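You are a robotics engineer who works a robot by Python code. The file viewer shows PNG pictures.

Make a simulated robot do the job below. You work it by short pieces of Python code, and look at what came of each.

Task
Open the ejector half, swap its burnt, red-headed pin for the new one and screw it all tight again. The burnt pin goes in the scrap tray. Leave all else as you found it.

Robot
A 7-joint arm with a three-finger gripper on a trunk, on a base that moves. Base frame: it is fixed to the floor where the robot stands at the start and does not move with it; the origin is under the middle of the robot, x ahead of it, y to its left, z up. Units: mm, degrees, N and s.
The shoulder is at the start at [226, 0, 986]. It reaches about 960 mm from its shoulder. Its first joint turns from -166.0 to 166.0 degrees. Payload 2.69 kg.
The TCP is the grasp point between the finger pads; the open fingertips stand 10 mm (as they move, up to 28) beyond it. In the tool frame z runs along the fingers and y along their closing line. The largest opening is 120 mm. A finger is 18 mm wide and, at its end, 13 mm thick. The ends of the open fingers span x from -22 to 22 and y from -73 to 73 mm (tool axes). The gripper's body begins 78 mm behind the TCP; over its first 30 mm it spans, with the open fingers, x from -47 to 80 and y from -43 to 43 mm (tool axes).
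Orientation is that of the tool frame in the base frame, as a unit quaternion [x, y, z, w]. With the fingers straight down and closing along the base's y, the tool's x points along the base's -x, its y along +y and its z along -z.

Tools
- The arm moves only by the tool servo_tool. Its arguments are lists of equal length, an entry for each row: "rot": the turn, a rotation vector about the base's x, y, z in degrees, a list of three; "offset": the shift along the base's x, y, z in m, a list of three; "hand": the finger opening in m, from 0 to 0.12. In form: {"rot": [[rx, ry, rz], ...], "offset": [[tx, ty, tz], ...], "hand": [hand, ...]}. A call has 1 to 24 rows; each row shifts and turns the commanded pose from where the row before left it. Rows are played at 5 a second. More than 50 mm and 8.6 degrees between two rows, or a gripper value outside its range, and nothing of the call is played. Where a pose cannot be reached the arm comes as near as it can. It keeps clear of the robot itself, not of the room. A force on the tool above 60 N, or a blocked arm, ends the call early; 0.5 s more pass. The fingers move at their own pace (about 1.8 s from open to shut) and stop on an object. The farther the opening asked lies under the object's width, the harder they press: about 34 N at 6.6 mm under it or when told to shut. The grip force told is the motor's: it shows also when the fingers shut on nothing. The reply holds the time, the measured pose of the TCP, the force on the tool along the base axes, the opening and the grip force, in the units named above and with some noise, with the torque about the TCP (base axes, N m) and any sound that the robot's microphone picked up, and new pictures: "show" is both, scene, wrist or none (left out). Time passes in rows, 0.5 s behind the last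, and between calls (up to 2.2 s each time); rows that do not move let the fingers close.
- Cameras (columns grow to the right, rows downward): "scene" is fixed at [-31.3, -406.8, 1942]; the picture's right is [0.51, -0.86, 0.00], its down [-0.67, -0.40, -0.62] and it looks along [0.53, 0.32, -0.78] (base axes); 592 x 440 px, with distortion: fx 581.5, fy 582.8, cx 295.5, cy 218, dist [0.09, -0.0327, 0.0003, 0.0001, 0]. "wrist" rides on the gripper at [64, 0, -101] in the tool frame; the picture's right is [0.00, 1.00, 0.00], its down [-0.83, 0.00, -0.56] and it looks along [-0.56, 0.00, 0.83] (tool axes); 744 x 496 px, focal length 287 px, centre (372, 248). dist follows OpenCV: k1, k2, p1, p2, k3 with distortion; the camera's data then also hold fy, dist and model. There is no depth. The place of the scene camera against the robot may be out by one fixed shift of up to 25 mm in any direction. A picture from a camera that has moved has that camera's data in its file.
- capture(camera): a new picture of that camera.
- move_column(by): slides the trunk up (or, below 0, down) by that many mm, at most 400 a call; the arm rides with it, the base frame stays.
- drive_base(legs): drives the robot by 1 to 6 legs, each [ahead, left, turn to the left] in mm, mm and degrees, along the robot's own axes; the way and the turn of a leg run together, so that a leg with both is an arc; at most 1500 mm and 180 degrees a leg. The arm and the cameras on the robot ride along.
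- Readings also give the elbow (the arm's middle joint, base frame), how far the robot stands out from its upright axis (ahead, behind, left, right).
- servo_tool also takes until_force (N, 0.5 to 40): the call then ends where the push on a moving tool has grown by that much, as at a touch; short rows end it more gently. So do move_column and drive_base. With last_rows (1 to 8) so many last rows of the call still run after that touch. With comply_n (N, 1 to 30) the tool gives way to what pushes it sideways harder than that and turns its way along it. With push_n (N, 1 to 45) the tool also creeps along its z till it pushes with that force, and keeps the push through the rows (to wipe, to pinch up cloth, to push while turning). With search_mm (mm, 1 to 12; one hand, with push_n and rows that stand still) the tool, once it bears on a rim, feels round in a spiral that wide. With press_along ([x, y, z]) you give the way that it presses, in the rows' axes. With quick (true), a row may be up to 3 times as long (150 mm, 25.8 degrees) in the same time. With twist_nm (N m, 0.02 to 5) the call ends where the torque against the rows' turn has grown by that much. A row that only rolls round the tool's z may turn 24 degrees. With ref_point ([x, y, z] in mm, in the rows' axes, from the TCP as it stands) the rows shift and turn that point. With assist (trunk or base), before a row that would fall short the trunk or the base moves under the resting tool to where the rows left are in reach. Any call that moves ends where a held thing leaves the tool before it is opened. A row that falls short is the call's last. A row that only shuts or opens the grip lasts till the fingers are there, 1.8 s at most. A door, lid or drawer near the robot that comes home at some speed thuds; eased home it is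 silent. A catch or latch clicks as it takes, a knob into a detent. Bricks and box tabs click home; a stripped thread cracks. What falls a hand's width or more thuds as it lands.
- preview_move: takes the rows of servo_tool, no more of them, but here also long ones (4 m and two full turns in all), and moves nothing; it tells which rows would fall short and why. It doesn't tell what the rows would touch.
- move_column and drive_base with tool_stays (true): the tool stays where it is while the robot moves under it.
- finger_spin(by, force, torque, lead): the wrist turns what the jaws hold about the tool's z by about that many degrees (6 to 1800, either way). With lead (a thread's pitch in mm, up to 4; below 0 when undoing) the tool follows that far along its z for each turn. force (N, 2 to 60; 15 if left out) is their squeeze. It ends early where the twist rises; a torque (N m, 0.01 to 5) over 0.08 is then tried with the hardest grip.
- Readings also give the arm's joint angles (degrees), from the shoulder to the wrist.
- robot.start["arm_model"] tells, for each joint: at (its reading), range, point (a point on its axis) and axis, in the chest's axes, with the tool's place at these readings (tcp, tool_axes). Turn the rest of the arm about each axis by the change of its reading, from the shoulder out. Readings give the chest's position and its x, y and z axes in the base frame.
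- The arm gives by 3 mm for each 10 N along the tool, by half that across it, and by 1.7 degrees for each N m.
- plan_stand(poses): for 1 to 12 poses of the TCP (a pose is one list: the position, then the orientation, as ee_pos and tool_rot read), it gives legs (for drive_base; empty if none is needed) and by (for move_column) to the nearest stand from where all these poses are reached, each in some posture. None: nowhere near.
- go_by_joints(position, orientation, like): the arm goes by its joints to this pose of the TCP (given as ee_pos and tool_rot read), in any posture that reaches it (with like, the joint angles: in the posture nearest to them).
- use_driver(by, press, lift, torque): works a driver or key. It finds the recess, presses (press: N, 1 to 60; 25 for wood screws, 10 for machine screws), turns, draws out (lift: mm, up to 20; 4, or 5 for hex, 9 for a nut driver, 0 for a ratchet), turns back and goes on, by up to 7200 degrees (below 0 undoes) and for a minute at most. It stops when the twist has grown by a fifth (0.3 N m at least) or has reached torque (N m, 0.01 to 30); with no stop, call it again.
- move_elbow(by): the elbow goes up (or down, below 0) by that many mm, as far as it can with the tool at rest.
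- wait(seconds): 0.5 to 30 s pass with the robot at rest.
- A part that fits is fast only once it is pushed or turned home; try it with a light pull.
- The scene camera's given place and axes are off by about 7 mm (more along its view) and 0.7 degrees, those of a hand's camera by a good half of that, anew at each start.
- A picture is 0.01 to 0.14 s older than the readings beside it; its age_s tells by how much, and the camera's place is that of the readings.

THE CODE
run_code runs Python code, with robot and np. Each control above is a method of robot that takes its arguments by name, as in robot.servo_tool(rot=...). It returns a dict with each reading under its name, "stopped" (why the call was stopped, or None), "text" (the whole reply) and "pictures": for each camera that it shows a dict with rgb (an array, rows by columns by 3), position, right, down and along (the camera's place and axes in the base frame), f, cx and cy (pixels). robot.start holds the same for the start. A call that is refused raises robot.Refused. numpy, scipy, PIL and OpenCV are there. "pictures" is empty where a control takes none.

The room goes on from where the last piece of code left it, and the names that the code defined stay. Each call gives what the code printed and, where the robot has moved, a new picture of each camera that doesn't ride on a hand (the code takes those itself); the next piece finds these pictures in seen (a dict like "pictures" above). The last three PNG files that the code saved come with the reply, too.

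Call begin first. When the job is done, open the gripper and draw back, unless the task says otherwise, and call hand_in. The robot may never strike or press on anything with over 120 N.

Request:
begin()

```text
The code runs in /workdir/runs/start0.
t: 0.0
ee_pos: [337.2, -296.3, 1028.9]
tool_rot: [0.0, 1.0, 0.0, 0.001]
force: [-0.2, -0.2, 0.8]
ft_torque: [-0.02, 0.01, 0.01]
finger_gap: 119.6
gripper_force: 0.1
joint angles: [1.2, 111.1, 53.5, 120.1, 51.8, 107.4, 45.6]
elbow: [553.0, -33.9, 1135.0]
trunk travel left (down, up): [-563.0, 50.0]
robot x, y, heading: [2.7, -1.1, 0.2]
stands out: [630.0, 306.0, 306.0, 377.0]
chest position: [125.8, 0.6, 986.1]
chest axes: [[1.0, 0.0, 0.0], [0.0, 1.0, 0.0], [0.0, 0.0, 1.0]]
at 0 s; pictures: scene
```

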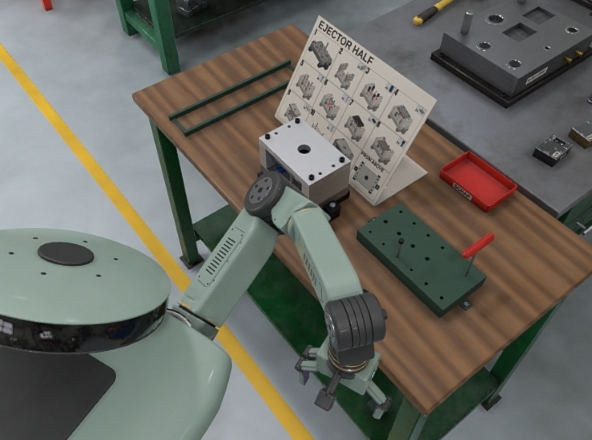

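```python
import json
from PIL import Image
print({k:(v if k!='pictures' else None) for k,v in robot.start.items()})
for k,p in robot.start['pictures'].items():
    print(k,{a:b for a,b in p.items() if a!='rgb'})
r=robot.capture(camera='wrist')
print(r.keys())
print(r['text'])
p=r['pictures']['wrist']; print({a:b for a,b in p.items() if a!='rgb'})
Image.fromarray(p['rgb']).save('w.png')
s=robot.start['pictures']['scene']['rgb']
Image.fromarray(s).crop((140,0,592,340)).resize((452*3,340*3),Image.LANCZOS).save('s.png')
```

```text
{'stopped': None, 'text': 't: 0.0\nee_pos: [337.2, -296.3, 1028.9]\ntool_rot: [0.0, 1.0, 0.0, 0.001]\nforce: [-0.2, -0.2, 0.8]\nft_torque: [-0.02, 0.01, 0.01]\nfinger_gap: 119.6\ngripper_force: 0.1\njoint angles: [1.2, 111.1, 53.5, 120.1, 51.8, 107.4, 45.6]\nelbow: [553.0, -33.9, 1135.0]\ntrunk travel left (down, up): [-563.0, 50.0]\nrobot x, y, heading: [2.7, -1.1, 0.2]\nstands out: [630.0, 306.0, 306.0, 377.0]\nchest position: [125.8, 0.6, 986.1]\nchest axes: [[1.0, 0.0, 0.0], [0.0, 1.0, 0.0], [0.0, 0.0, 1.0]]', 't': 0.0, 'ee_pos': [337.2, -296.3, 1028.9], 'tool_rot': [0.0, 1.0, 0.0, 0.001], 'force': [-0.2, -0.2, 0.8], 'ft_torque': [-0.02, 0.01, 0.01], 'finger_gap': 119.6, 'gripper_force': 0.1, 'joint angles': [1.2, 111.1, 53.5, 120.1, 51.8, 107.4, 45.6], 'elbow': [553.0, -33.9, 1135.0], 'trunk travel left (down, up)': [-563.0, 50.0], 'robot x, y, heading': [2.7, -1.1, 0.2], 'stands out': [630.0, 306.0, 306.0, 377.0], 'chest position': [125.8, 0.6, 986.1], 'chest axes': [[1.0, 0.0, 0.0], [0.0, 1.0, 0.0], [0.0, 0.0, 1.0]], 'pictures': None, 'arm_model': {'at': [1.25, 111.15, 53.52, 120.11, 51.78, 107.37, 45.55], 'range': [[-164.0, 164.0], [-66.0, 124.0], [-147.0, 147.0], [2.0, 147.0], [-164.0, 164.0], [-115.0, 115.0], [-172.0, 172.0]], 'point':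 [[100.0, 0.0, 100.0], [100.0, 0.0, 0.0], [200.7, -2.2, 39.0], [427.5, -35.5, 149.5], [374.8, -128.7, 204.7], [211.2, -295.5, 277.8], [211.2, -295.5, 207.8]], 'axis': [[0.0, 0.0, -1.0], [-0.0218, -0.9998, 0.0], [0.9324, -0.0203, 0.3608], [0.2771, -0.6008, -0.7499], [-0.6685, -0.6811, 0.2987], [0.7136, -0.7005, -0.0002], [-0.0002, 0.0001, -1.0]], 'slides': [False, False, False, False, False, False, False], 'tcp': [211.1, -295.5, 42.4], 'tool_axes': [[-1.0, 0.0004, 0.0002], [0.0004, 1.0, 0.0001], [-0.0002, 0.0001, -1.0]]}}
scene {'position': array([ -31.3, -406.8, 1942. ]), 'right': array([ 0.5114, -0.8594,  0.    ]), 'down': array([-0.6743, -0.4012, -0.6199]), 'along': array([ 0.5327,  0.317 , -0.7847]), 'f': 581.5, 'cx': 295.5, 'cy': 218.0, 'fy': 582.8, 'dist': array([ 0.09  , -0.0327,  0.0003,  0.0001,  0.    ]), 'model': 'radial', 'age_s': 0.047}
wrist {'position': array([ 273.4, -296.7, 1129.7]), 'right': array([-4.8e-03,  1.0e+00, -6.0e-04]), 'down': array([0.8321, 0.0043, 0.5547]), 'along': array([ 0.5547,  0.0021, -0.8321]), 'f': 286.9, 'cx': 372.0, 'cy': 248.0, 'age_s': 0.039}
dict_keys(['stopped', 'text', 'taken', 'pictures'])
taken
{'position': array([ 273.4, -296.7, 1129.7]), 'right': array([-4.8e-03,  1.0e+00, -6.0e-04]), 'down': array([0.8321, 0.0043, 0.5547]), 'along': array([ 0.5547,  0.0021, -0.8321]), 'f': 286.9, 'cx': 372.0, 'cy': 248.0, 'age_s': 0.039}
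at 0 s; pictures: w.png, s.png
```

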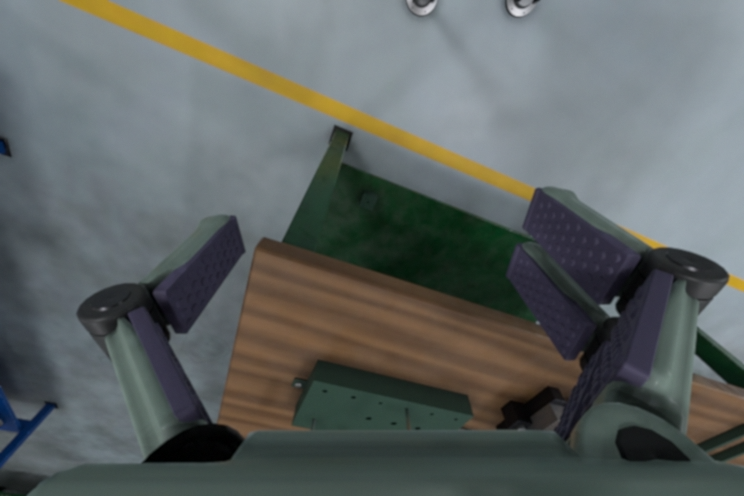

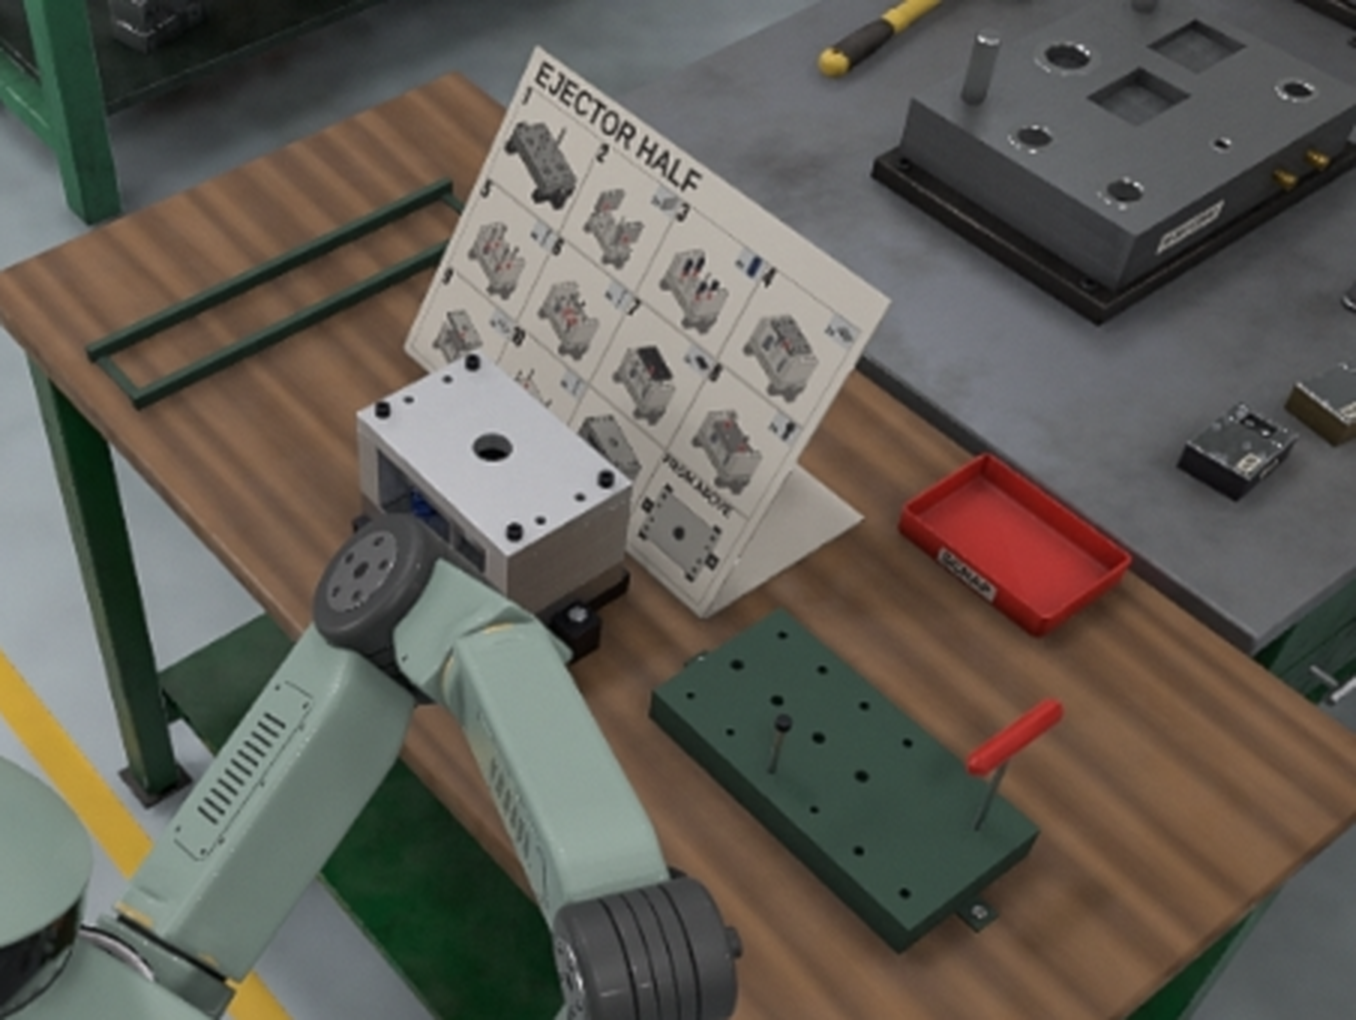

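```python
import cv2
from scipy.spatial.transform import Rotation as R
np.set_printoptions(precision=2,suppress=True,linewidth=150)
def ray(p,u,v):
    if 'dist' in p:
        K=np.array([[p['f'],0,p['cx']],[0,p.get('fy',p['f']),p['cy']],[0,0,1.]])
        x,y=cv2.undistortPoints(np.array([[[u,v]]],float),K,np.array(p['dist'],float))[0,0]
    else:
        x=(u-p['cx'])/p['f']; y=(v-p['cy'])/p['f']
    d=np.array(p['along'])+x*np.array(p['right'])+y*np.array(p['down'])
    return np.array(p['position'],float),d/np.linalg.norm(d)
def onz(p,u,v,z):
    o,d=ray(p,u,v); return o+d*(z-o[2])/d[2]
def proj(p,X):
    X=np.atleast_2d(X)-np.array(p['position']); z=X@p['along']; x=X@p['right']/z; y=X@p['down']/z
    if 'dist' in p:
        k1,k2,p1,p2,k3=p['dist']; r2=x*x+y*y; s=1+k1*r2+k2*r2*r2+k3*r2**3
        x,y=x*s+2*p1*x*y+p2*(r2+2*x*x), y*s+p1*(r2+2*y*y)+2*p2*x*y
    return np.squeeze(np.c_[p['cx']+p['f']*x,p['cy']+p.get('fy',p['f'])*y])
def tri(obs):
    A=np.zeros((3,3));b=np.zeros(3);rs=[]
    for p,u,v in obs:
        o,d=ray(p,u,v);M=np.eye(3)-np.outer(d,d);A+=M;b+=M@o;rs.append((o,M))
    X=np.linalg.solve(A,b)
    return X,[round(float(np.linalg.norm(M@(X-o))),2) for o,M in rs]
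S0=robot.start['pictures']['scene']; W0=p
print(tri([(S0,428,414),(W0,263,239)]))
print(tri([(S0,441,310),(W0,319,360)]))
print(tri([(S0,441,316),(W0,319,360)]))
zt=tri([(S0,428,414),(W0,263,239)])[0][2]
for n,(u,v) in dict(c1=(428,414),c2=(133,95),c3=(291,24),tray=(478,182),rack=(420,262),mould=(304,149),fr1=(170,118),fr2=(186,134),fr3=(289,62)).items():
    print(n,onz(S0,u,v,zt))
```

```text
(array([ 433.81, -415.19,  865.57]), [4.23, 4.23])
(array([ 629.92, -363.72,  883.98]), [6.5, 6.5])
(array([ 614.52, -365.03,  892.2 ]), [1.84, 1.84])
c1 [ 429.56 -416.8   865.57]
c2 [842.98 642.39 865.57]
c3 [1362.36  439.08  865.57]
tray [1025.51 -299.82  865.57]
rack [ 734.02 -272.51  865.57]
mould [906.7  125.67 865.57]
fr1 [821.61 496.37 865.57]
fr2 [794.23 421.86 865.57]
fr3 [1195.68  345.79  865.57]
at 0 s; pictures: none, as the robot has not moved
```

```python
ST={'r':robot.start}
def upd(r):
    if 'ee_pos' in r: ST['r']=r
    return r
def pos(): return np.array(ST['r']['ee_pos'],float)
def rot(): return R.from_quat(ST['r']['tool_rot'])
def Rdown(yaw): return R.from_euler('z',yaw,degrees=True)*R.from_quat([0,1,0,0])
def brief(r=None):
    r=r or ST['r']
    Rm=R.from_quat(r['tool_rot']); z=Rm.apply([0,0,1]); x=Rm.apply([-1,0,0])
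    print('t',r['t'],'pos',r['ee_pos'],'yaw %.1f'%np.degrees(np.arctan2(x[1],x[0])),'z',np.round(z*57.3,1)[:2],'F',r['force'],'T',r['ft_torque'],'gap',r['finger_gap'],'gf',r['gripper_force'],'stop',r['stopped'])
    known=('t:','ee_pos','tool_rot','force:','ft_torque','finger_gap','gripper_force','joint angles','elbow','trunk travel','robot x','stands out','chest ')
    for l in r['text'].split('\n'):
        if not l.startswith(known): print('   |',l)
HAND=[0.12]
def rows(dp,dr,step=40,astep=8,n=None):
    n=n or max(1,int(np.ceil(max(np.linalg.norm(dp)/step,np.linalg.norm(dr)/astep))))
    return [list(map(float,dr/n))]*n,[list(map(float,dp/n/1000))]*n
def go(P=None,Rt=None,hand=None,step=40,astep=8,pad=0,quiet=False,**kw):
    if hand is not None: HAND[0]=hand/1000
    dp=np.zeros(3) if P is None else np.array(P,float)-pos()
    dr=np.zeros(3) if Rt is None else (Rt*rot().inv()).as_rotvec(degrees=True)
    return rel(dp,dr,step=step,astep=astep,pad=pad,quiet=quiet,**kw)
def rel(dp,dr=(0,0,0),hand=None,step=40,astep=8,pad=0,quiet=False,**kw):
    if hand is not None: HAND[0]=hand/1000
    ro,of=rows(np.array(dp,float),np.array(dr,float),step,astep)
    ro=ro+[[0,0,0]]*pad; of=of+[[0,0,0]]*pad
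    for i in range(0,len(ro),24):
        r=upd(robot.servo_tool(rot=ro[i:i+24],offset=of[i:i+24],hand=[HAND[0]]*len(ro[i:i+24]),**kw))
        if r['stopped']: break
    if not quiet or r['stopped']: brief(r)
    return r
PICS={}
def snap(name,cam='wrist',scale=2,flip=False,crop=None):
    p=robot.capture(camera=cam)['pictures'][cam]; p=dict(p); p['tcp']=pos(); p['trot']=rot(); PICS[name]=p
    show(p,name,scale,flip,crop); return p
def show(p,name,scale=2,flip=False,crop=None):
    im=Image.fromarray(p['rgb'])
    if crop: im=im.crop(crop)
    im=im.resize((int(im.width*scale),int(im.height*scale)),Image.BICUBIC)
    if flip: im=im.rotate(180)
    im.save(name+'.png')
print(robot.preview_move(rot=[[0,0,-21]],offset=[[0.1,0.1,0.25]],hand=[0.12])['text'])
go([337,-296,1200])
go([500,-200,1250],Rdown(-21))
print(ST['r']['text'])
snap('a1',flip=True)
```

```text
would fall short: row 1 (row 1: joint 2, 6 at its end (1 is at the shoulder); short by 145.0 mm and 11.0 degrees; no clear posture reaches the last pose from here; it does with the tool turned by [-28.0, 11.0, 0.0] degrees about the base axes; with assist the robot looks for a place from which the rows are in reach)
t 1.3 pos [338.2, -293.8, 1150.1] yaw -0.1 z [-0.3 -0.5] F [-0.6, 0.0, -0.4] T [0.0, 0.04, 0.02] gap 119.6 gf 0.1 stop None
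   | out of reach, approached as far as the arm can: row 4 (row 4: joint 2, 6 at its end (1 is at the shoulder); short by 14.0 mm and 1.0 degrees)
   | joints allow a turn about the tool's z of: [120.0, -220.0]
t 1.9 pos [347.1, -288.8, 1152.6] yaw -1.3 z [-0.6 -0.7] F [-0.4, -0.4, -0.4] T [0.01, -0.03, 0.0] gap 119.6 gf 0.0 stop None
   | out of reach, approached as far as the arm can: row 1 (row 1: joint 2, 6 at its end (1 is at the shoulder); short by 24.0 mm and 2.0 degrees)
   | joints allow a turn about the tool's z of: [110.0, -220.0]
t: 1.9
ee_pos: [347.1, -288.8, 1152.6]
tool_rot: [0.011, 1.0, -0.006, -0.005]
force: [-0.4, -0.4, -0.4]
ft_torque: [0.01, -0.03, 0.0]
finger_gap: 119.6
gripper_force: 0.0
joint angles: [-0.8, 123.4, 46.8, 101.8, 42.7, 115.5, 54.8]
elbow: [514.8, -22.7, 1207.3]
out of reach, approached as far as the arm can: row 1 (row 1: joint 2, 6 at its end (1 is at the shoulder); short by 24.0 mm and 2.0 degrees)
joints allow a turn about the tool's z of: [110.0, -220.0]
trunk travel left (down, up): [-563.0, 50.0]
robot x, y, heading: [2.7, -1.1, 0.2]
stands out: [591.0, 306.0, 306.0, 371.0]
chest position: [125.7, 0.4, 986.2]
chest axes: [[1.0, -0.0001, 0.0001], [0.0001, 1.0, 0.0003], [-0.0001, -0.0003, 1.0]]
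at 2 s; pictures: scene, a1.png
```

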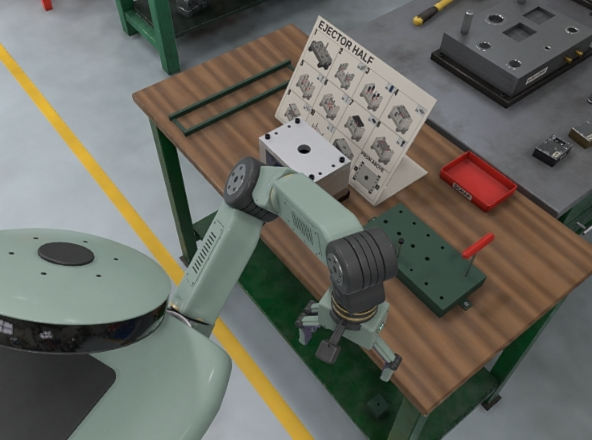

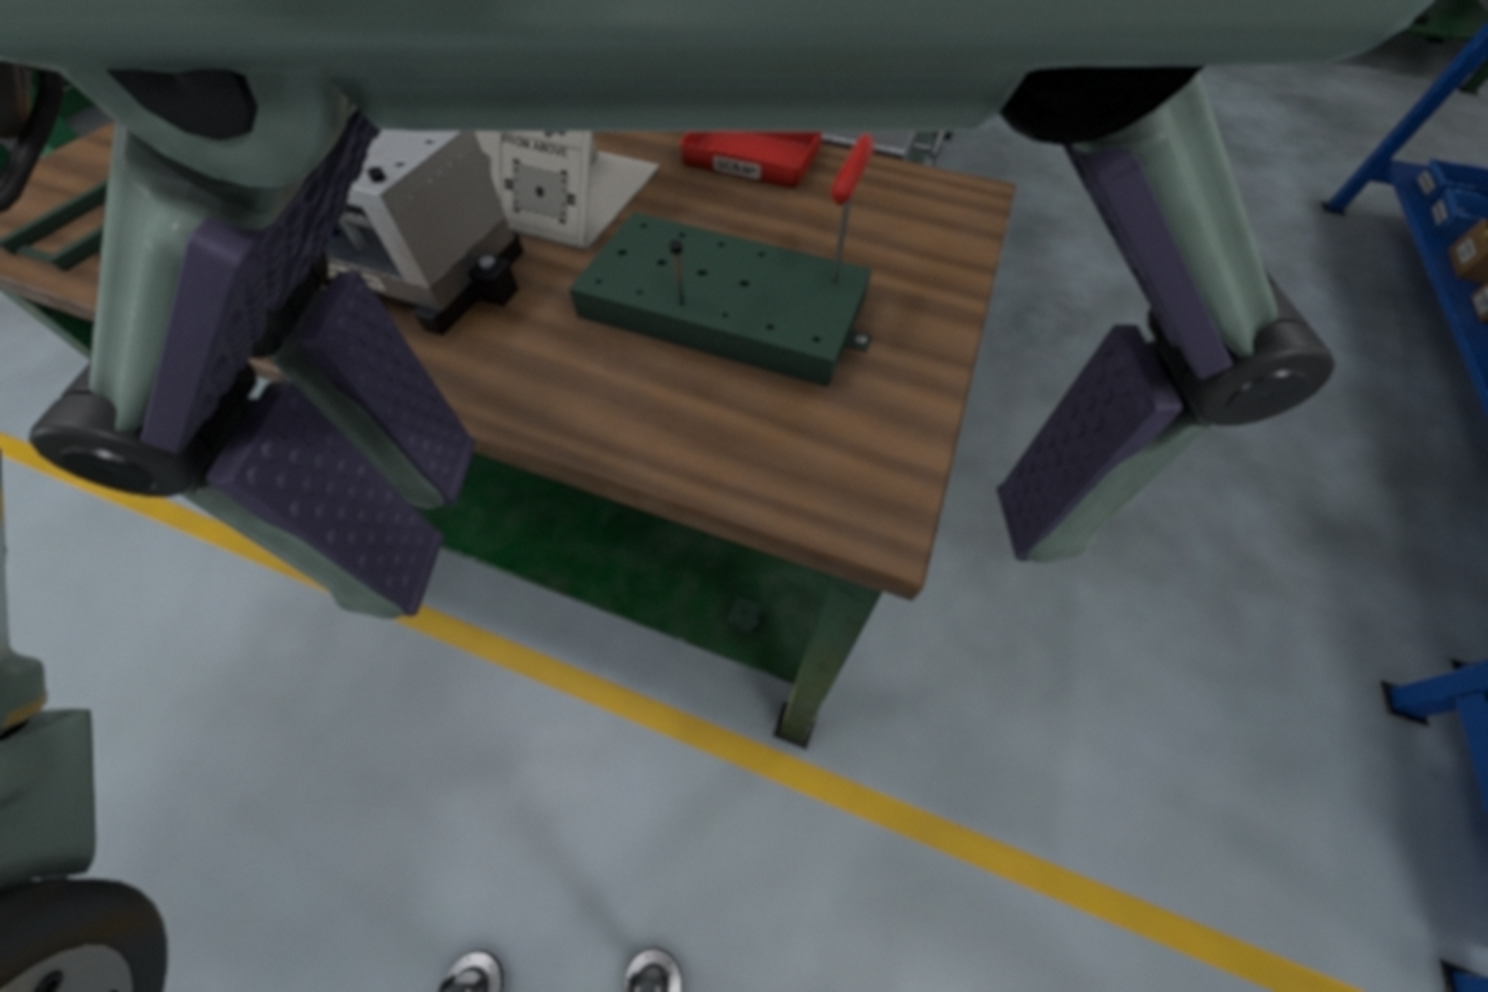

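```python
r=upd(robot.move_column(by=50)); brief(r)
AM=robot.start['arm_model']
def fk(q):
    Rr=np.eye(3);t=np.zeros(3);pts=[]
    for i in range(7):
        a=np.array(AM['axis'][i]);a=a/np.linalg.norm(a);c=np.array(AM['point'][i])
        pts.append(Rr@c+t)
        Ri=R.from_rotvec(a*np.radians(q[i]-AM['at'][i])).as_matrix()
        t=t+Rr@(c-Ri@c);Rr=Rr@Ri
    return Rr@np.array(AM['tcp'])+t,Rr@np.array(AM['tool_axes']).T,pts
print(fk(ST['r']['joint angles'])[0]+ST['r']['chest position'],pos())
A1=PICS['a1']
def un(u,v): return (744-u/2-0.25-0.5+0.0,496-v/2-0.25-0.5)
def sc(u,v): return (140+(u+0.5)/3-0.5,(v+0.5)/3-0.5)
for n,a,b in [('pinhead',(784,722),(677,246)),('pinbase',(773,772),(682,303)),('keybase',(978,829),(836,281)),('screwFR',(514,530),(376,174)),('clampbolt',(577,613),(487,262)),('rackFL',(652,692),(572,291)),('rackFR',(905,930),(833,362)),('cardBR',(703,617),(585,246)),('keyend',(975,767),(841,196)),('keyend2',(1055,708),(866,141))]:
    print(n,tri([(S0,*sc(*a)),(A1,*un(*b))]))
print(tri([(S0,428,414),(A1,*un(921,582))]))
```

```text
t 3.2 pos [345.5, -289.0, 1203.3] yaw -1.1 z [-0.6 -0.7] F [0.4, -0.1, 0.1] T [0.02, 0.0, -0.03] gap 119.6 gf 0.0 stop None
[ 345.84 -289.14 1202.63] [ 345.5 -289.  1203.3]
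pinhead (array([ 661.7 , -243.1 , 1006.08]), [5.54, 5.54])
pinbase (array([ 650.11, -245.34,  965.1 ]), [4.32, 4.32])
keybase (array([ 683.34, -373.8 ,  958.94]), [0.55, 0.55])
screwFR (array([ 711.42,  -16.08, 1025.25]), [11.06, 11.06])
clampbolt (array([729.51, -62.21, 940.53]), [11.35, 11.35])
rackFL (array([ 684.1 , -145.58,  947.75]), [10.26, 10.26])
rackFR (array([ 585.43, -361.05,  963.32]), [1.01, 1.01])
cardBR (array([ 783.57, -138.82,  923.52]), [9.17, 9.17])
keyend (array([ 664.08, -360.88, 1041.76]), [1.68, 1.68])
keyend2 (array([ 731.07, -386.99, 1044.84]), [0.78, 0.78])
(array([ 431.61, -415.85,  893.81]), [13.02, 13.02])
at 3 s; pictures: scene
```

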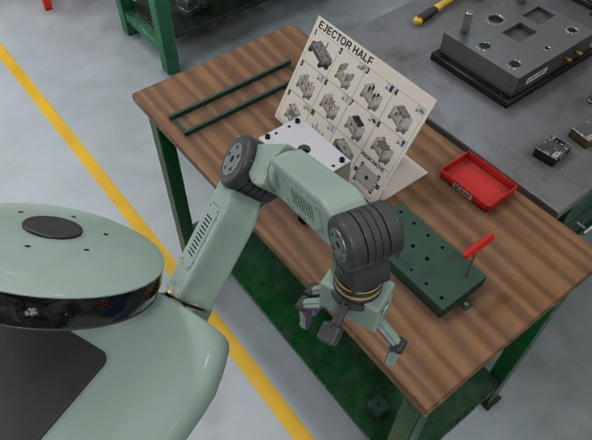

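```python
go([420,-290,1170],Rdown(-10))
go([560,-240,1170],Rdown(-21),pad=2)
print(ST['r']['joint angles'])
snap('a2',flip=True)
go([600,-60,1170],Rdown(-21),pad=2)
print(ST['r']['joint angles'])
snap('a3',flip=True)
```

```text
t 4.2 pos [421.6, -290.2, 1171.2] yaw -10.1 z [-0.4 -0.1] F [0.2, 0.8, -0.6] T [-0.01, 0.01, 0.03] gap 119.6 gf 0.1 stop None
   | joints allow a turn about the tool's z of: [90.0, -250.0]
t 5.8 pos [559.5, -238.6, 1169.1] yaw -21.0 z [0.2 0.1] F [0.3, 0.1, 0.3] T [-0.04, -0.04, -0.03] gap 119.6 gf 0.0 stop None
   | mean force: [0.4, 0.27, 0.21]
   | joints allow a turn about the tool's z of: [60.0, -280.0]
[-20.1, 119.9, 58.9, 91.8, 55.6, 115.6, 112.8]
t 7.2 pos [596.6, -60.8, 1170.6] yaw -21.1 z [ 0.2 -0. ] F [-0.1, 0.2, -0.2] T [0.02, -0.04, 0.01] gap 119.6 gf 0.1 stop None
   | mean force: [0.36, 0.76, 0.19]
   | joints allow a turn about the tool's z of: [30.0, -310.0]
[-50.4, 119.1, 54.7, 97.9, 52.4, 115.4, 135.2]
at 7 s; pictures: scene, a2.png, a3.png
```

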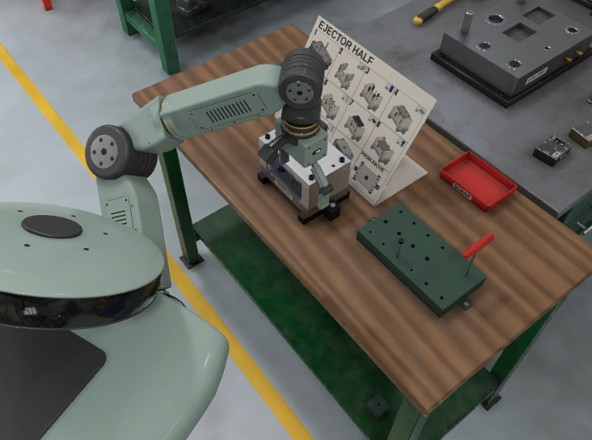

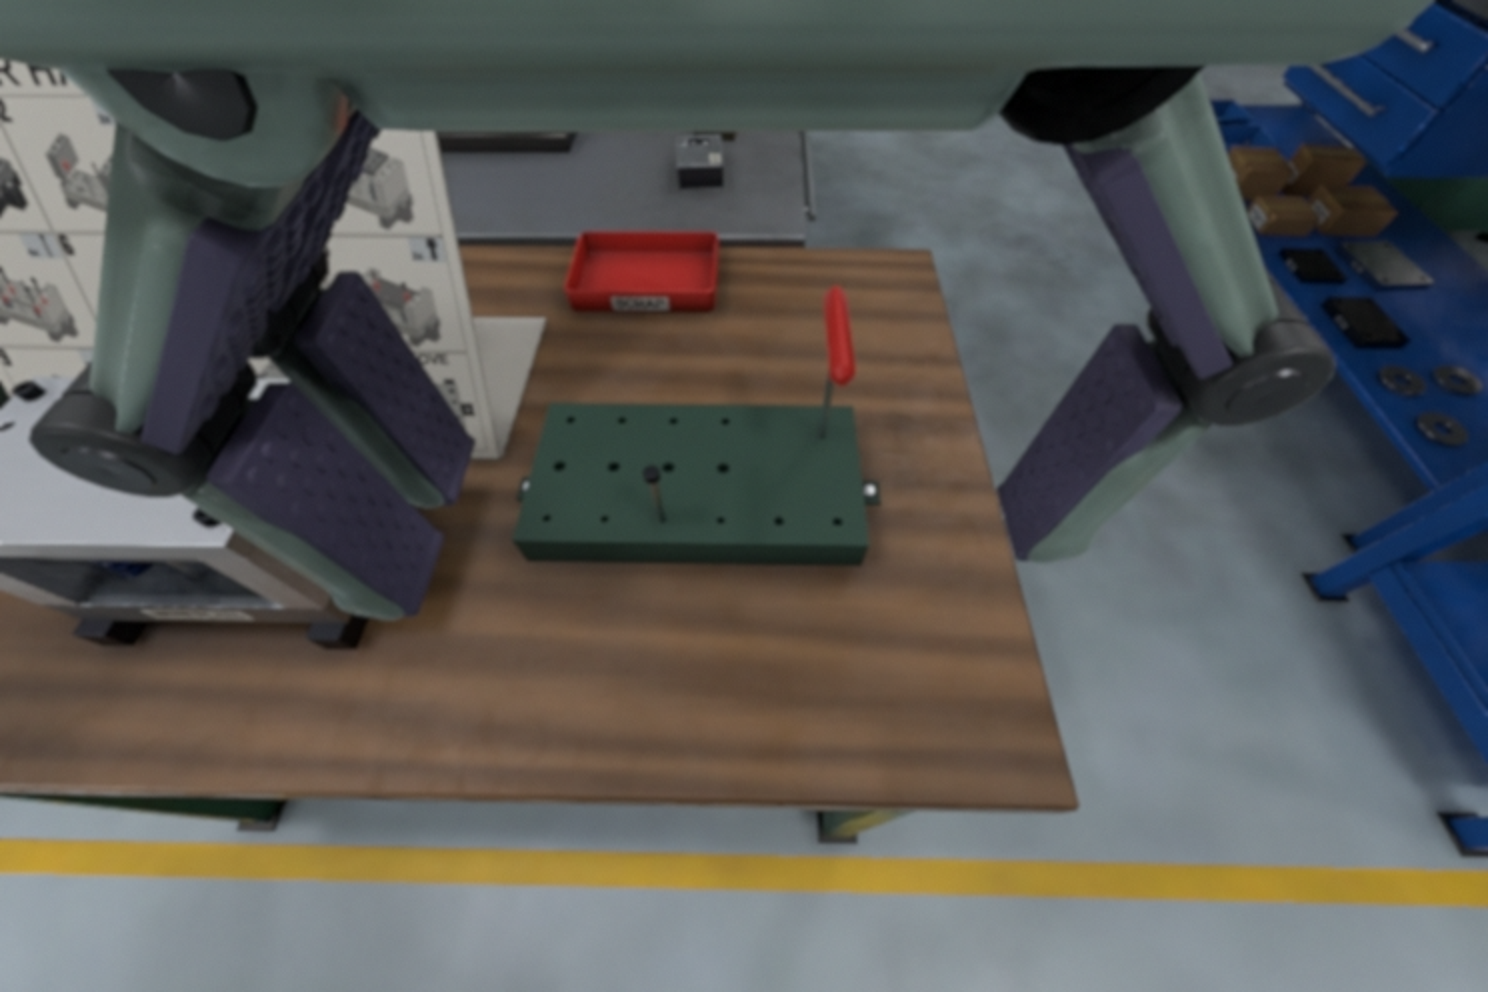

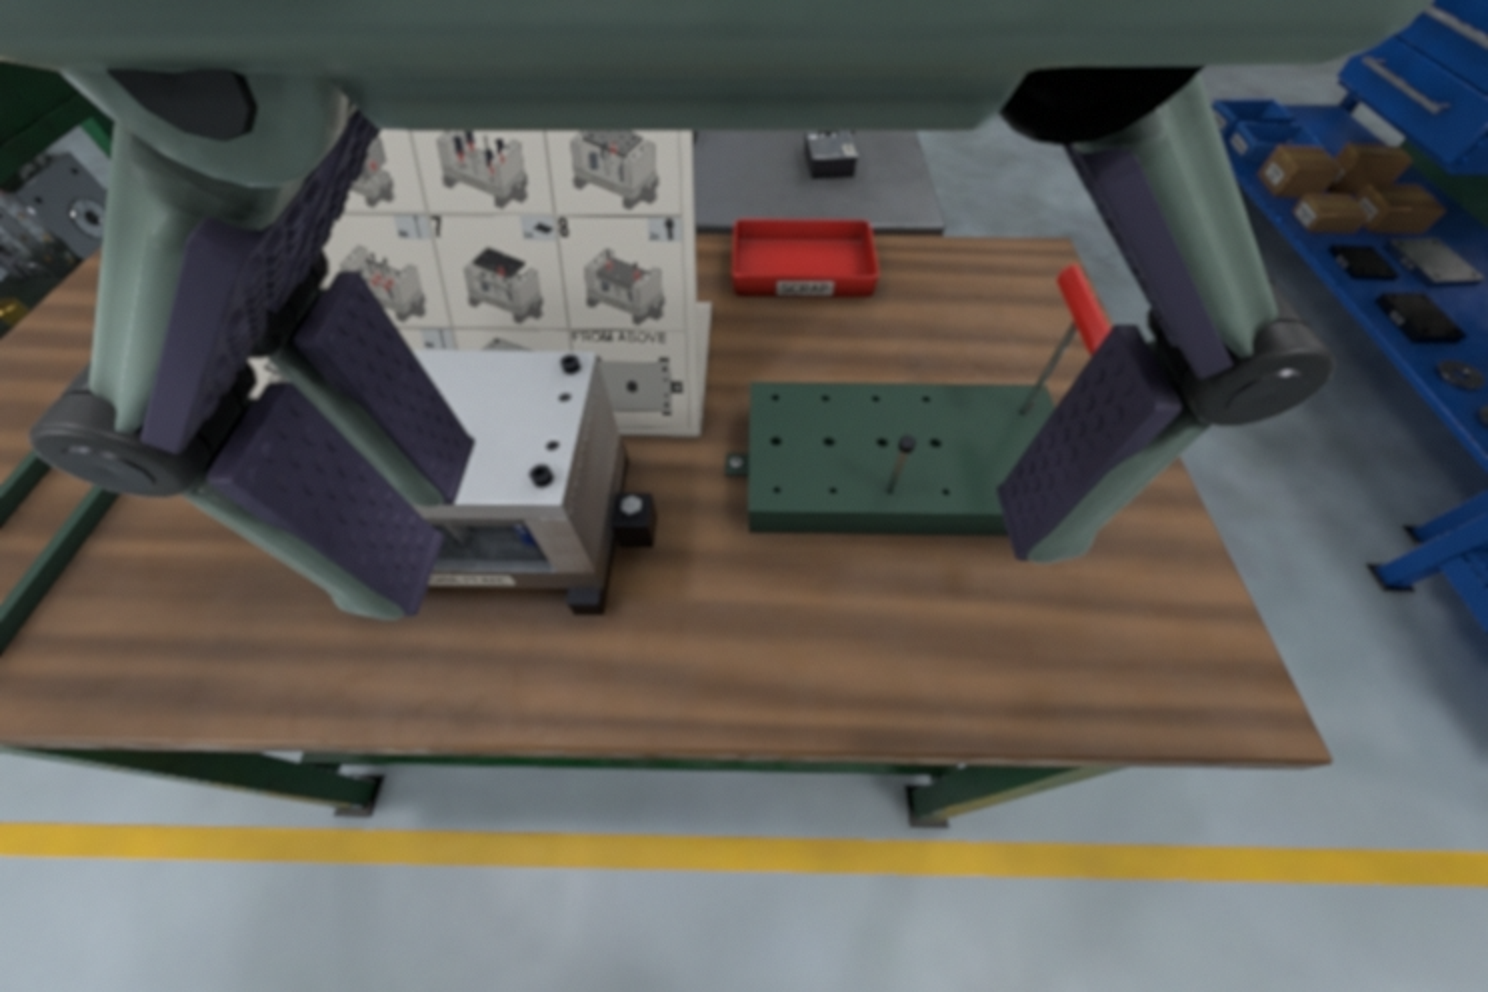

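```python
A2=PICS['a2'];A3=PICS['a3']
L=[('pinhead',(677,246),(652,473),(907,443)),('pinbase',(682,303),(662,520),(891,491)),('keybase',(836,281),(823,436),(1024,412)),('screwFR',(376,174),(206,517),(541,475)),('rackFL',(572,291),(515,541),(749,513)),('rackBL',(636,215),(550,405),(751,383)),('cardBR',(585,246),(502,457),(700,434)),('corner',(921,582),(1078,802),(1332,759)),('h1',(598,281),(546,518),(777,490)),('cornerB',(1016,184),(931,251),(1071,239)),('trayFR',(797,185),(713,309),(873,295))]
for n,a,b,c in L:
    print(n,tri([(A1,*un(*a)),(A2,*un(*b)),(A3,*un(*c))]),tri([(A2,*un(*b)),(A3,*un(*c))]))
```

```text
pinhead (array([ 736.4 , -240.22,  954.21]), [1.09, 0.24, 1.3]) (array([ 736.71, -240.19,  953.01]), [0.72, 0.72])
pinbase (array([ 734.45, -240.12,  896.07]), [0.93, 0.46, 1.0]) (array([ 734.12, -239.68,  896.07]), [0.62, 0.62])
keybase (array([ 767.27, -390.68,  895.7 ]), [1.39, 0.26, 1.15]) (array([ 767.47, -390.77,  894.48]), [0.43, 0.43])
screwFR (array([ 758.53,    0.32, 1003.08]), [1.16, 1.07, 0.78]) (array([ 760.05,    1.48, 1000.58]), [0.37, 0.37])
rackFL (array([ 760.52, -130.2 ,  888.63]), [1.63, 0.55, 2.15]) (array([ 761.73, -129.78,  885.46]), [1.18, 1.18])
rackBL (array([ 889.64, -181.58,  890.34]), [1.69, 1.19, 0.72]) (array([ 887.48, -180.55,  891.94]), [0.17, 0.17])
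cardBR (array([ 869.27, -124.77,  864.89]), [1.76, 2.19, 1.65]) (array([ 875.68, -125.03,  856.26]), [0.19, 0.19])
corner (array([ 461.56, -429.92,  857.25]), [0.67, 1.88, 2.45]) (array([ 460.52, -433.92,  851.45]), [1.92, 1.92])
h1 (array([ 768.16, -156.69,  895.18]), [0.83, 0.61, 1.31]) (array([ 769.35, -156.75,  892.7 ]), [0.78, 0.78])
cornerB (array([1005.54, -649.95,  862.97]), [1.56, 0.4, 1.54]) (array([1005.21, -649.42,  862.43]), [0.81, 0.81])
trayFR (array([ 992.88, -369.13,  866.18]), [2.88, 0.44, 2.5]) (array([ 993.91, -369.15,  863.75]), [1.03, 1.03])
at 7 s; pictures: none, as the robot has not moved
```

```python
YB=-22.0
Nn=np.array([np.cos(np.radians(YB)),np.sin(np.radians(YB)),0]);Tt=np.array([-Nn[1],Nn[0],0]);Zz=np.array([0,0,1.])
def B(n,t,z): return n*Nn+t*Tt+z*Zz
def toB(P): P=np.asarray(P,float); return np.array([P@Nn,P@Tt,P[2]])
r=upd(robot.drive_base(legs=[[0,0,-22.2],[0,280,0],[100,0,0]])); print(r['text'])
print(toB(pos()))
snap('a4',flip=True)
```

```text
t: 12.2
ee_pos: [728.6, -61.6, 1170.1]
tool_rot: [0.368, 0.93, -0.001, -0.001]
force: [-0.2, -0.3, -0.1]
ft_torque: [-0.05, 0.0, -0.02]
finger_gap: 119.6
gripper_force: 0.1
joint angles: [-50.2, 119.1, 54.8, 97.7, 52.3, 115.6, 135.1]
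elbow: [692.1, 251.6, 1227.6]
trunk travel left (down, up): [-614.0, 0.0]
robot x, y, heading: [198.6, 221.6, -22.2]
stands out: [648.0, 306.0, 306.0, 306.0]
chest position: [316.2, 173.5, 1037.0]
chest axes: [[0.9253, -0.3792, -0.0003], [0.3792, 0.9253, 0.0], [0.0003, -0.0001, 1.0]]
[ 698.62  215.82 1170.1 ]
at 12 s; pictures: scene, a4.png
```

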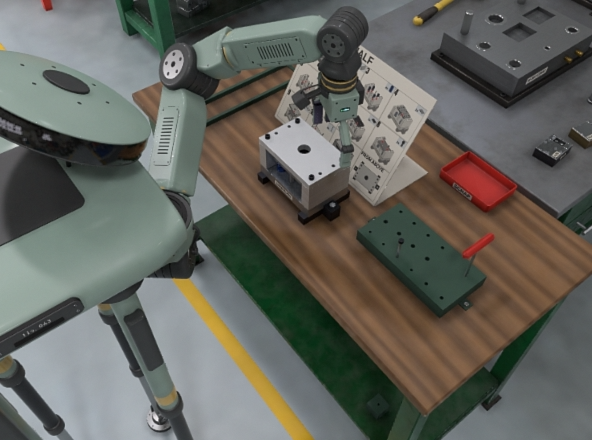

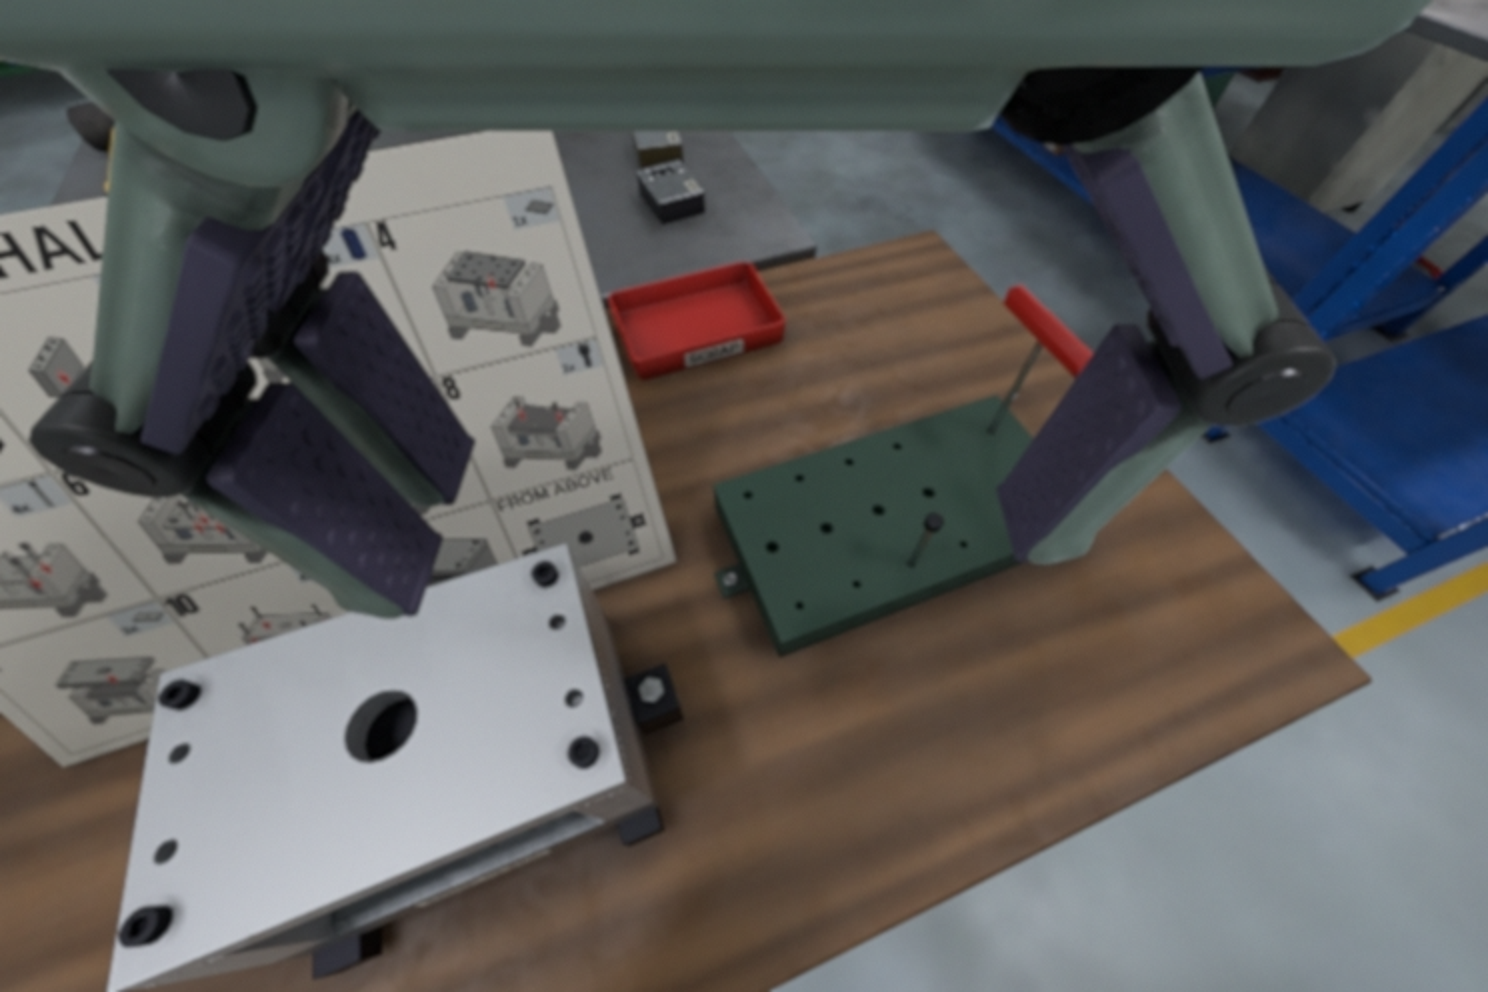

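```python
A4=PICS['a4']
for n,obs in dict(cardBR=[(A3,700,434),(A2,502,457),(A4,675,562)],p8=[(A3,666,228),(A2,431,249),(A4,584,356)],screwFR=[(A3,541,475),(A2,206,517),(A4,583,751)],screwBR=[(A3,571,364),(A4,545,573)],pin=[(A3,907,443),(A2,652,473),(A4,933,522)],p4=[(A3,640,200),(A2,397,222),(A4,529,339)]).items():
    X,e=tri([(p,*un(u,v)) for p,u,v in obs]); print(n,toB(X),e)
for n,(u,v) in dict(FL=(147,925),BL=(180,693),c=(381,726),cornFL=(110,990),cornBL=(162,673),cornBR=(567,545),cornFR=(626,782)).items(): print(n,toB(onz(A4,*un(u,v),997)))
print(toB(onz(A4,*un(65,767),863)))
```

```text
cardBR [856.46 211.82 857.75] [0.61, 1.33, 1.85]
p8 [ 938.74  233.67 1011.63] [1.05, 0.48, 0.65]
screwFR [705.62 287.2  999.11] [0.28, 1.01, 0.88]
screwBR [799.63 287.35 997.79] [0.01, 0.01]
pin [773.17  53.35 952.68] [0.66, 0.81, 0.26]
p4 [ 955.63  259.38 1023.  ] [4.43, 0.39, 4.06]
FL [705.76 456.13 997.  ]
BL [798.95 457.17 997.  ]
c [750.1  370.47 997.  ]
cornFL [688.99 465.29 997.  ]
cornBL [812.45 466.48 997.  ]
cornBR [812.63 273.3  997.  ]
cornFR [688.17 272.84 997.  ]
[850.93 625.56 863.  ]
at 12 s; pictures: none, as the robot has not moved
```

```python
def Rtilt(yaw,pitch): # pitch>0: fingers point forward
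    return R.from_euler('z',yaw,degrees=True)*R.from_euler('y',-pitch,degrees=True)*R.from_quat([0,1,0,0])
def cardpt(t,s): return B(855+s*0.49,t,860+s*0.872)
CN=-0.872*Nn+0.49*Zz
def rectcard(p,t0,t1,s0,s1,name,ppm=6):
    ts,ss=np.meshgrid(np.arange(t1,t0,-1/ppm),np.arange(s1,s0,-1/ppm))
    X=(855+ss[...,None]*0.49)*Nn+ts[...,None]*Tt+(860+ss[...,None]*0.872)*Zz
    uv=proj(p,X.reshape(-1,3)).reshape(*ts.shape,2).astype(np.float32)
    im=cv2.remap(p['rgb'],uv[...,0],uv[...,1],cv2.INTER_CUBIC)
    if name: Image.fromarray(im).save(name+'.png')
    return im
go(B(760,270,1150),Rtilt(YB,15))
go(cardpt(275,235)+CN*70,Rtilt(YB,27),pad=2); print(ST['r']['joint angles'],ST['r']['elbow'])
snap('c4',flip=True)
go(cardpt(370,235)+CN*70,Rtilt(YB,27),pad=2); print(ST['r']['joint angles'],ST['r']['elbow'])
snap('c3',flip=True)
```

```text
t 13.6 pos [807.1, -33.4, 1149.9] yaw -22.0 z [14.1 -5.6] F [0.4, -1.0, 0.1] T [-0.01, 0.0, 0.05] gap 119.6 gf 0.0 stop None
   | joints allow a turn about the tool's z of: [50.0, -300.0]
t 15.1 pos [944.3, -86.4, 1096.9] yaw -22.3 z [24.1 -9.7] F [0.4, -0.5, 0.4] T [0.05, -0.02, -0.07] gap 119.6 gf 0.0 stop None
   | mean force: [0.74, -0.26, -0.42]
   | joints allow a turn about the tool's z of: [30.0, -300.0]
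[-51.4, 112.0, 69.3, 93.6, 85.9, 89.8, 133.0] [713.6, 265.8, 1182.2]
t 16.3 pos [981.4, 3.2, 1100.8] yaw -21.7 z [23.8 -9.8] F [0.2, 0.5, 0.0] T [0.03, 0.0, 0.01] gap 119.6 gf 0.0 stop None
   | mean force: [0.46, 0.73, -0.14]
   | joints allow a turn about the tool's z of: [20.0, -320.0]
[-60.2, 109.2, 67.1, 90.7, 85.2, 89.8, 144.2] [694.2, 314.3, 1169.0]
at 16 s; pictures: scene, c4.png, c3.png
```

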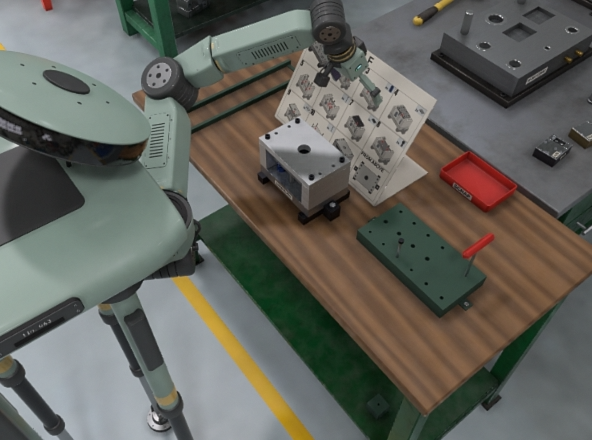

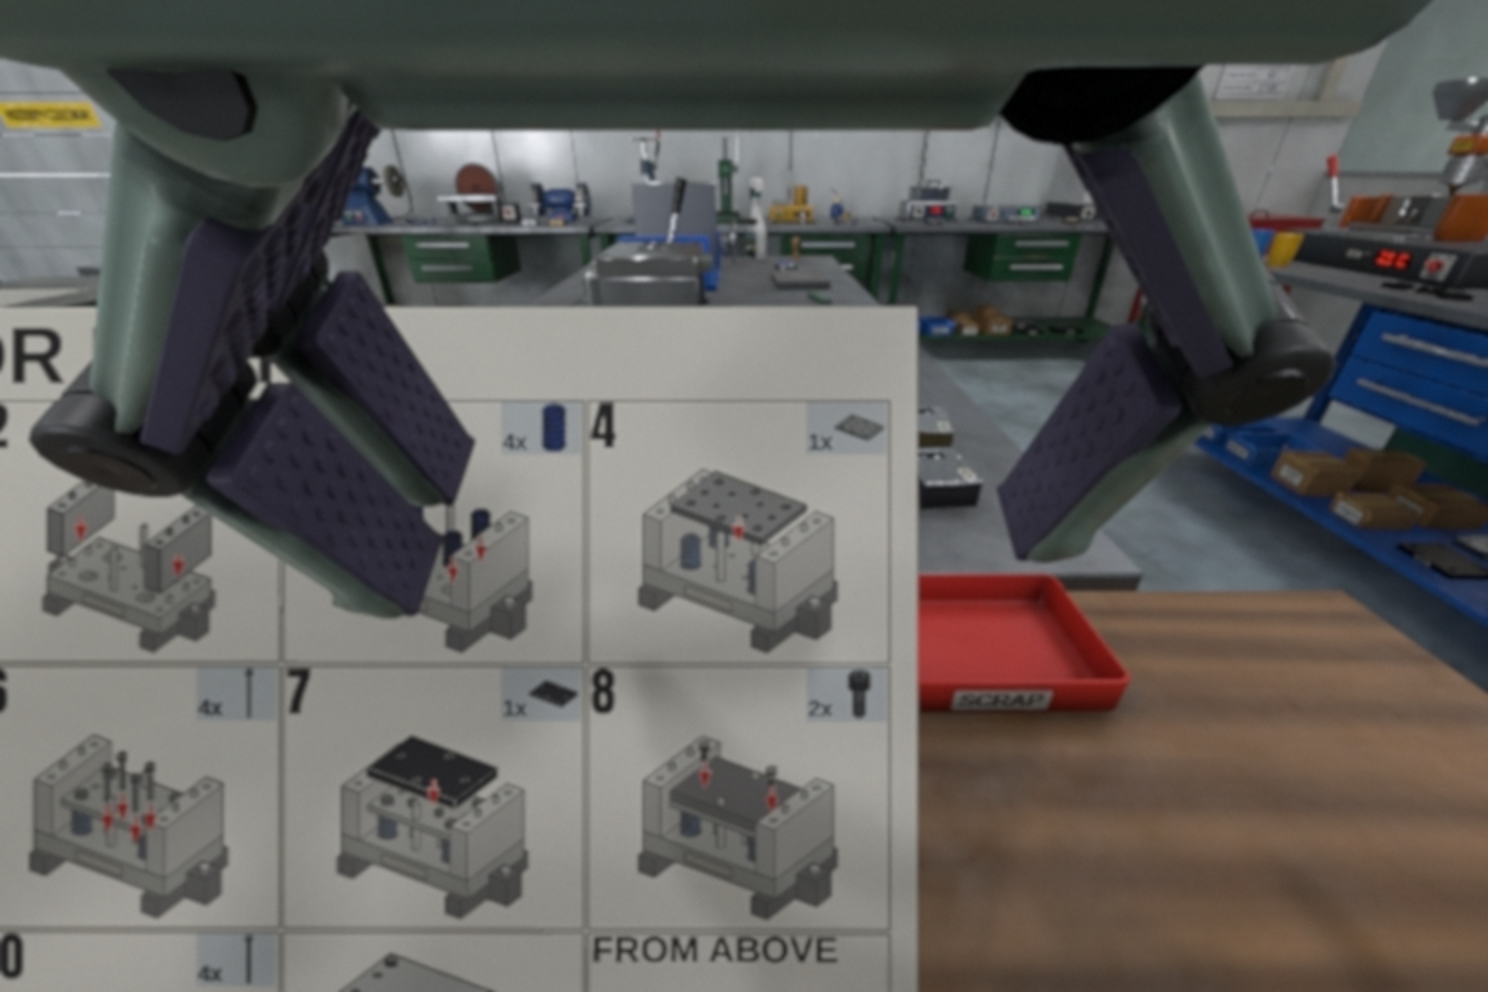

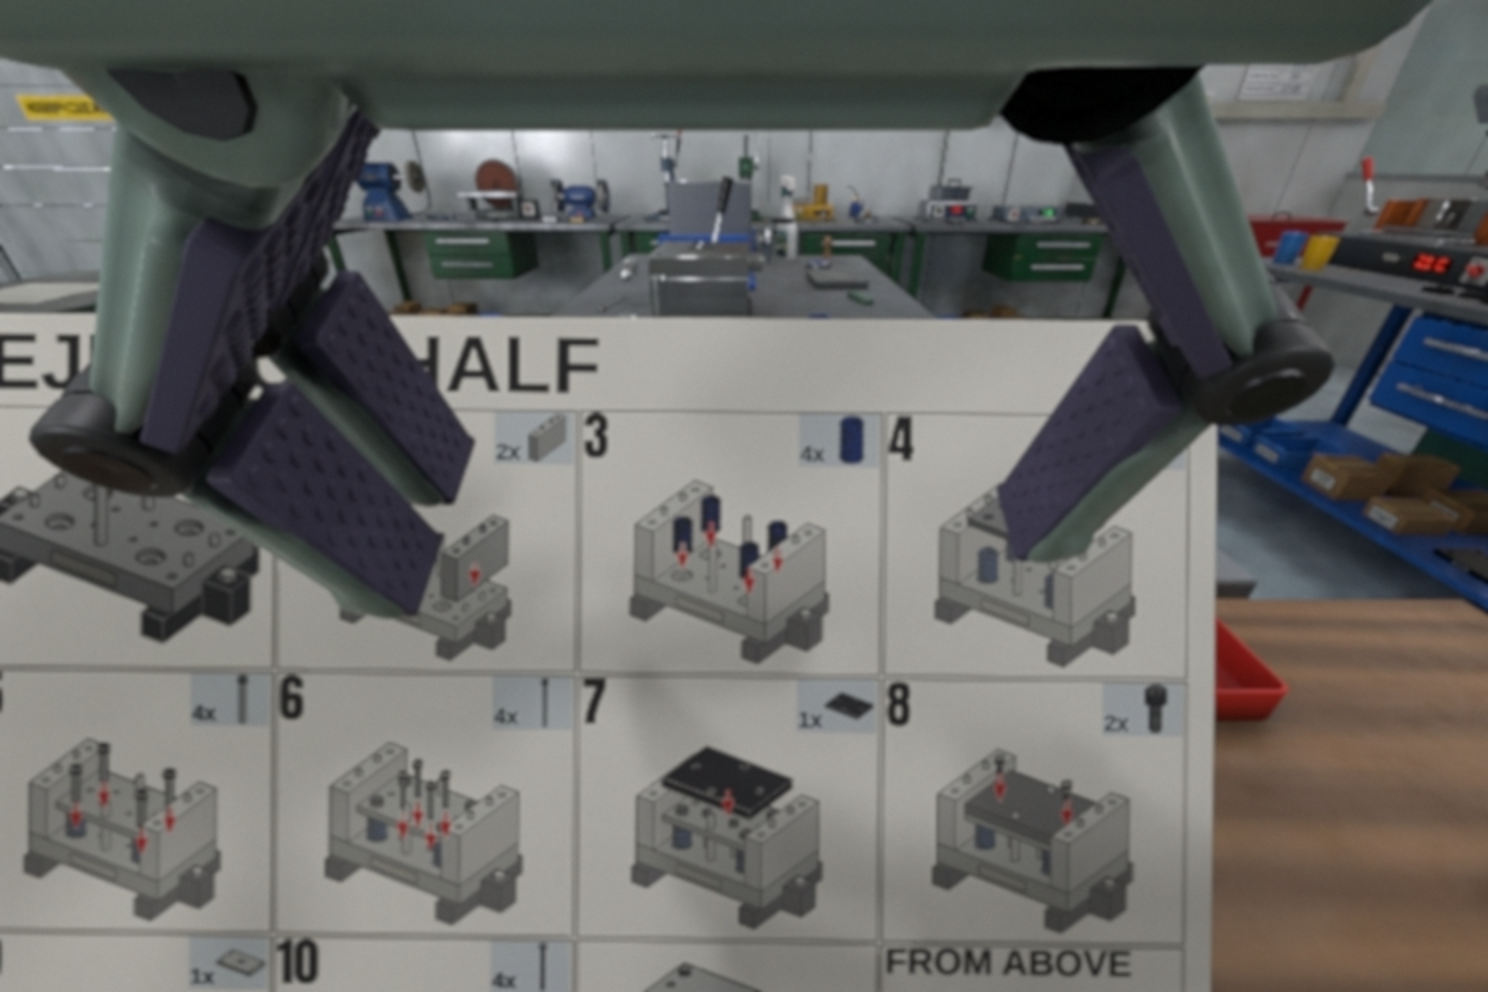

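```python
go(B(870,370,1060),Rtilt(YB,15),pad=2)
go(B(860,330,1045),Rtilt(YB,10),pad=2); print(ST['r']['joint angles'],ST['r']['elbow'])
p=snap('c7',flip=True); rectcard(p,210,470,0,200,'r7',5)
go(B(860,510,1045),Rtilt(YB-10,10),pad=2); print(ST['r']['joint angles'],ST['r']['elbow'])
p=snap('c9',flip=True); rectcard(p,380,640,0,280,'r9',4.5)
```

```text
t 17.2 pos [944.8, 16.3, 1060.9] yaw -22.3 z [13.7 -5.5] F [-0.4, 0.3, 0.8] T [0.02, 0.02, 0.01] gap 119.6 gf 0.0 stop None
   | mean force: [-0.43, 0.28, -0.53]
   | joints allow a turn about the tool's z of: [30.0, -320.0]
t 18.2 pos [922.8, -15.1, 1046.8] yaw -21.6 z [ 9.3 -3.8] F [-0.1, 0.2, -1.1] T [-0.02, -0.01, -0.02] gap 119.6 gf 0.1 stop None
   | mean force: [-0.18, 0.06, -0.25]
   | joints allow a turn about the tool's z of: [30.0, -310.0]
[-55.8, 108.8, 71.8, 92.2, 76.6, 99.0, 138.5] [708.1, 292.6, 1163.5]
t 19.9 pos [987.6, 151.0, 1044.5] yaw -32.0 z [ 8.5 -5.3] F [0.2, 0.1, 0.2] T [0.01, -0.05, 0.01] gap 119.6 gf 0.1 stop None
   | mean force: [0.49, 0.75, 0.26]
   | joints allow a turn about the tool's z of: [0.0, -260.0]
[-67.6, 104.3, 70.0, 80.5, 79.7, 101.6, 172.6] [676.3, 358.8, 1135.7]
at 20 s; pictures: scene, r7.png, c9.png, r9.png
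```

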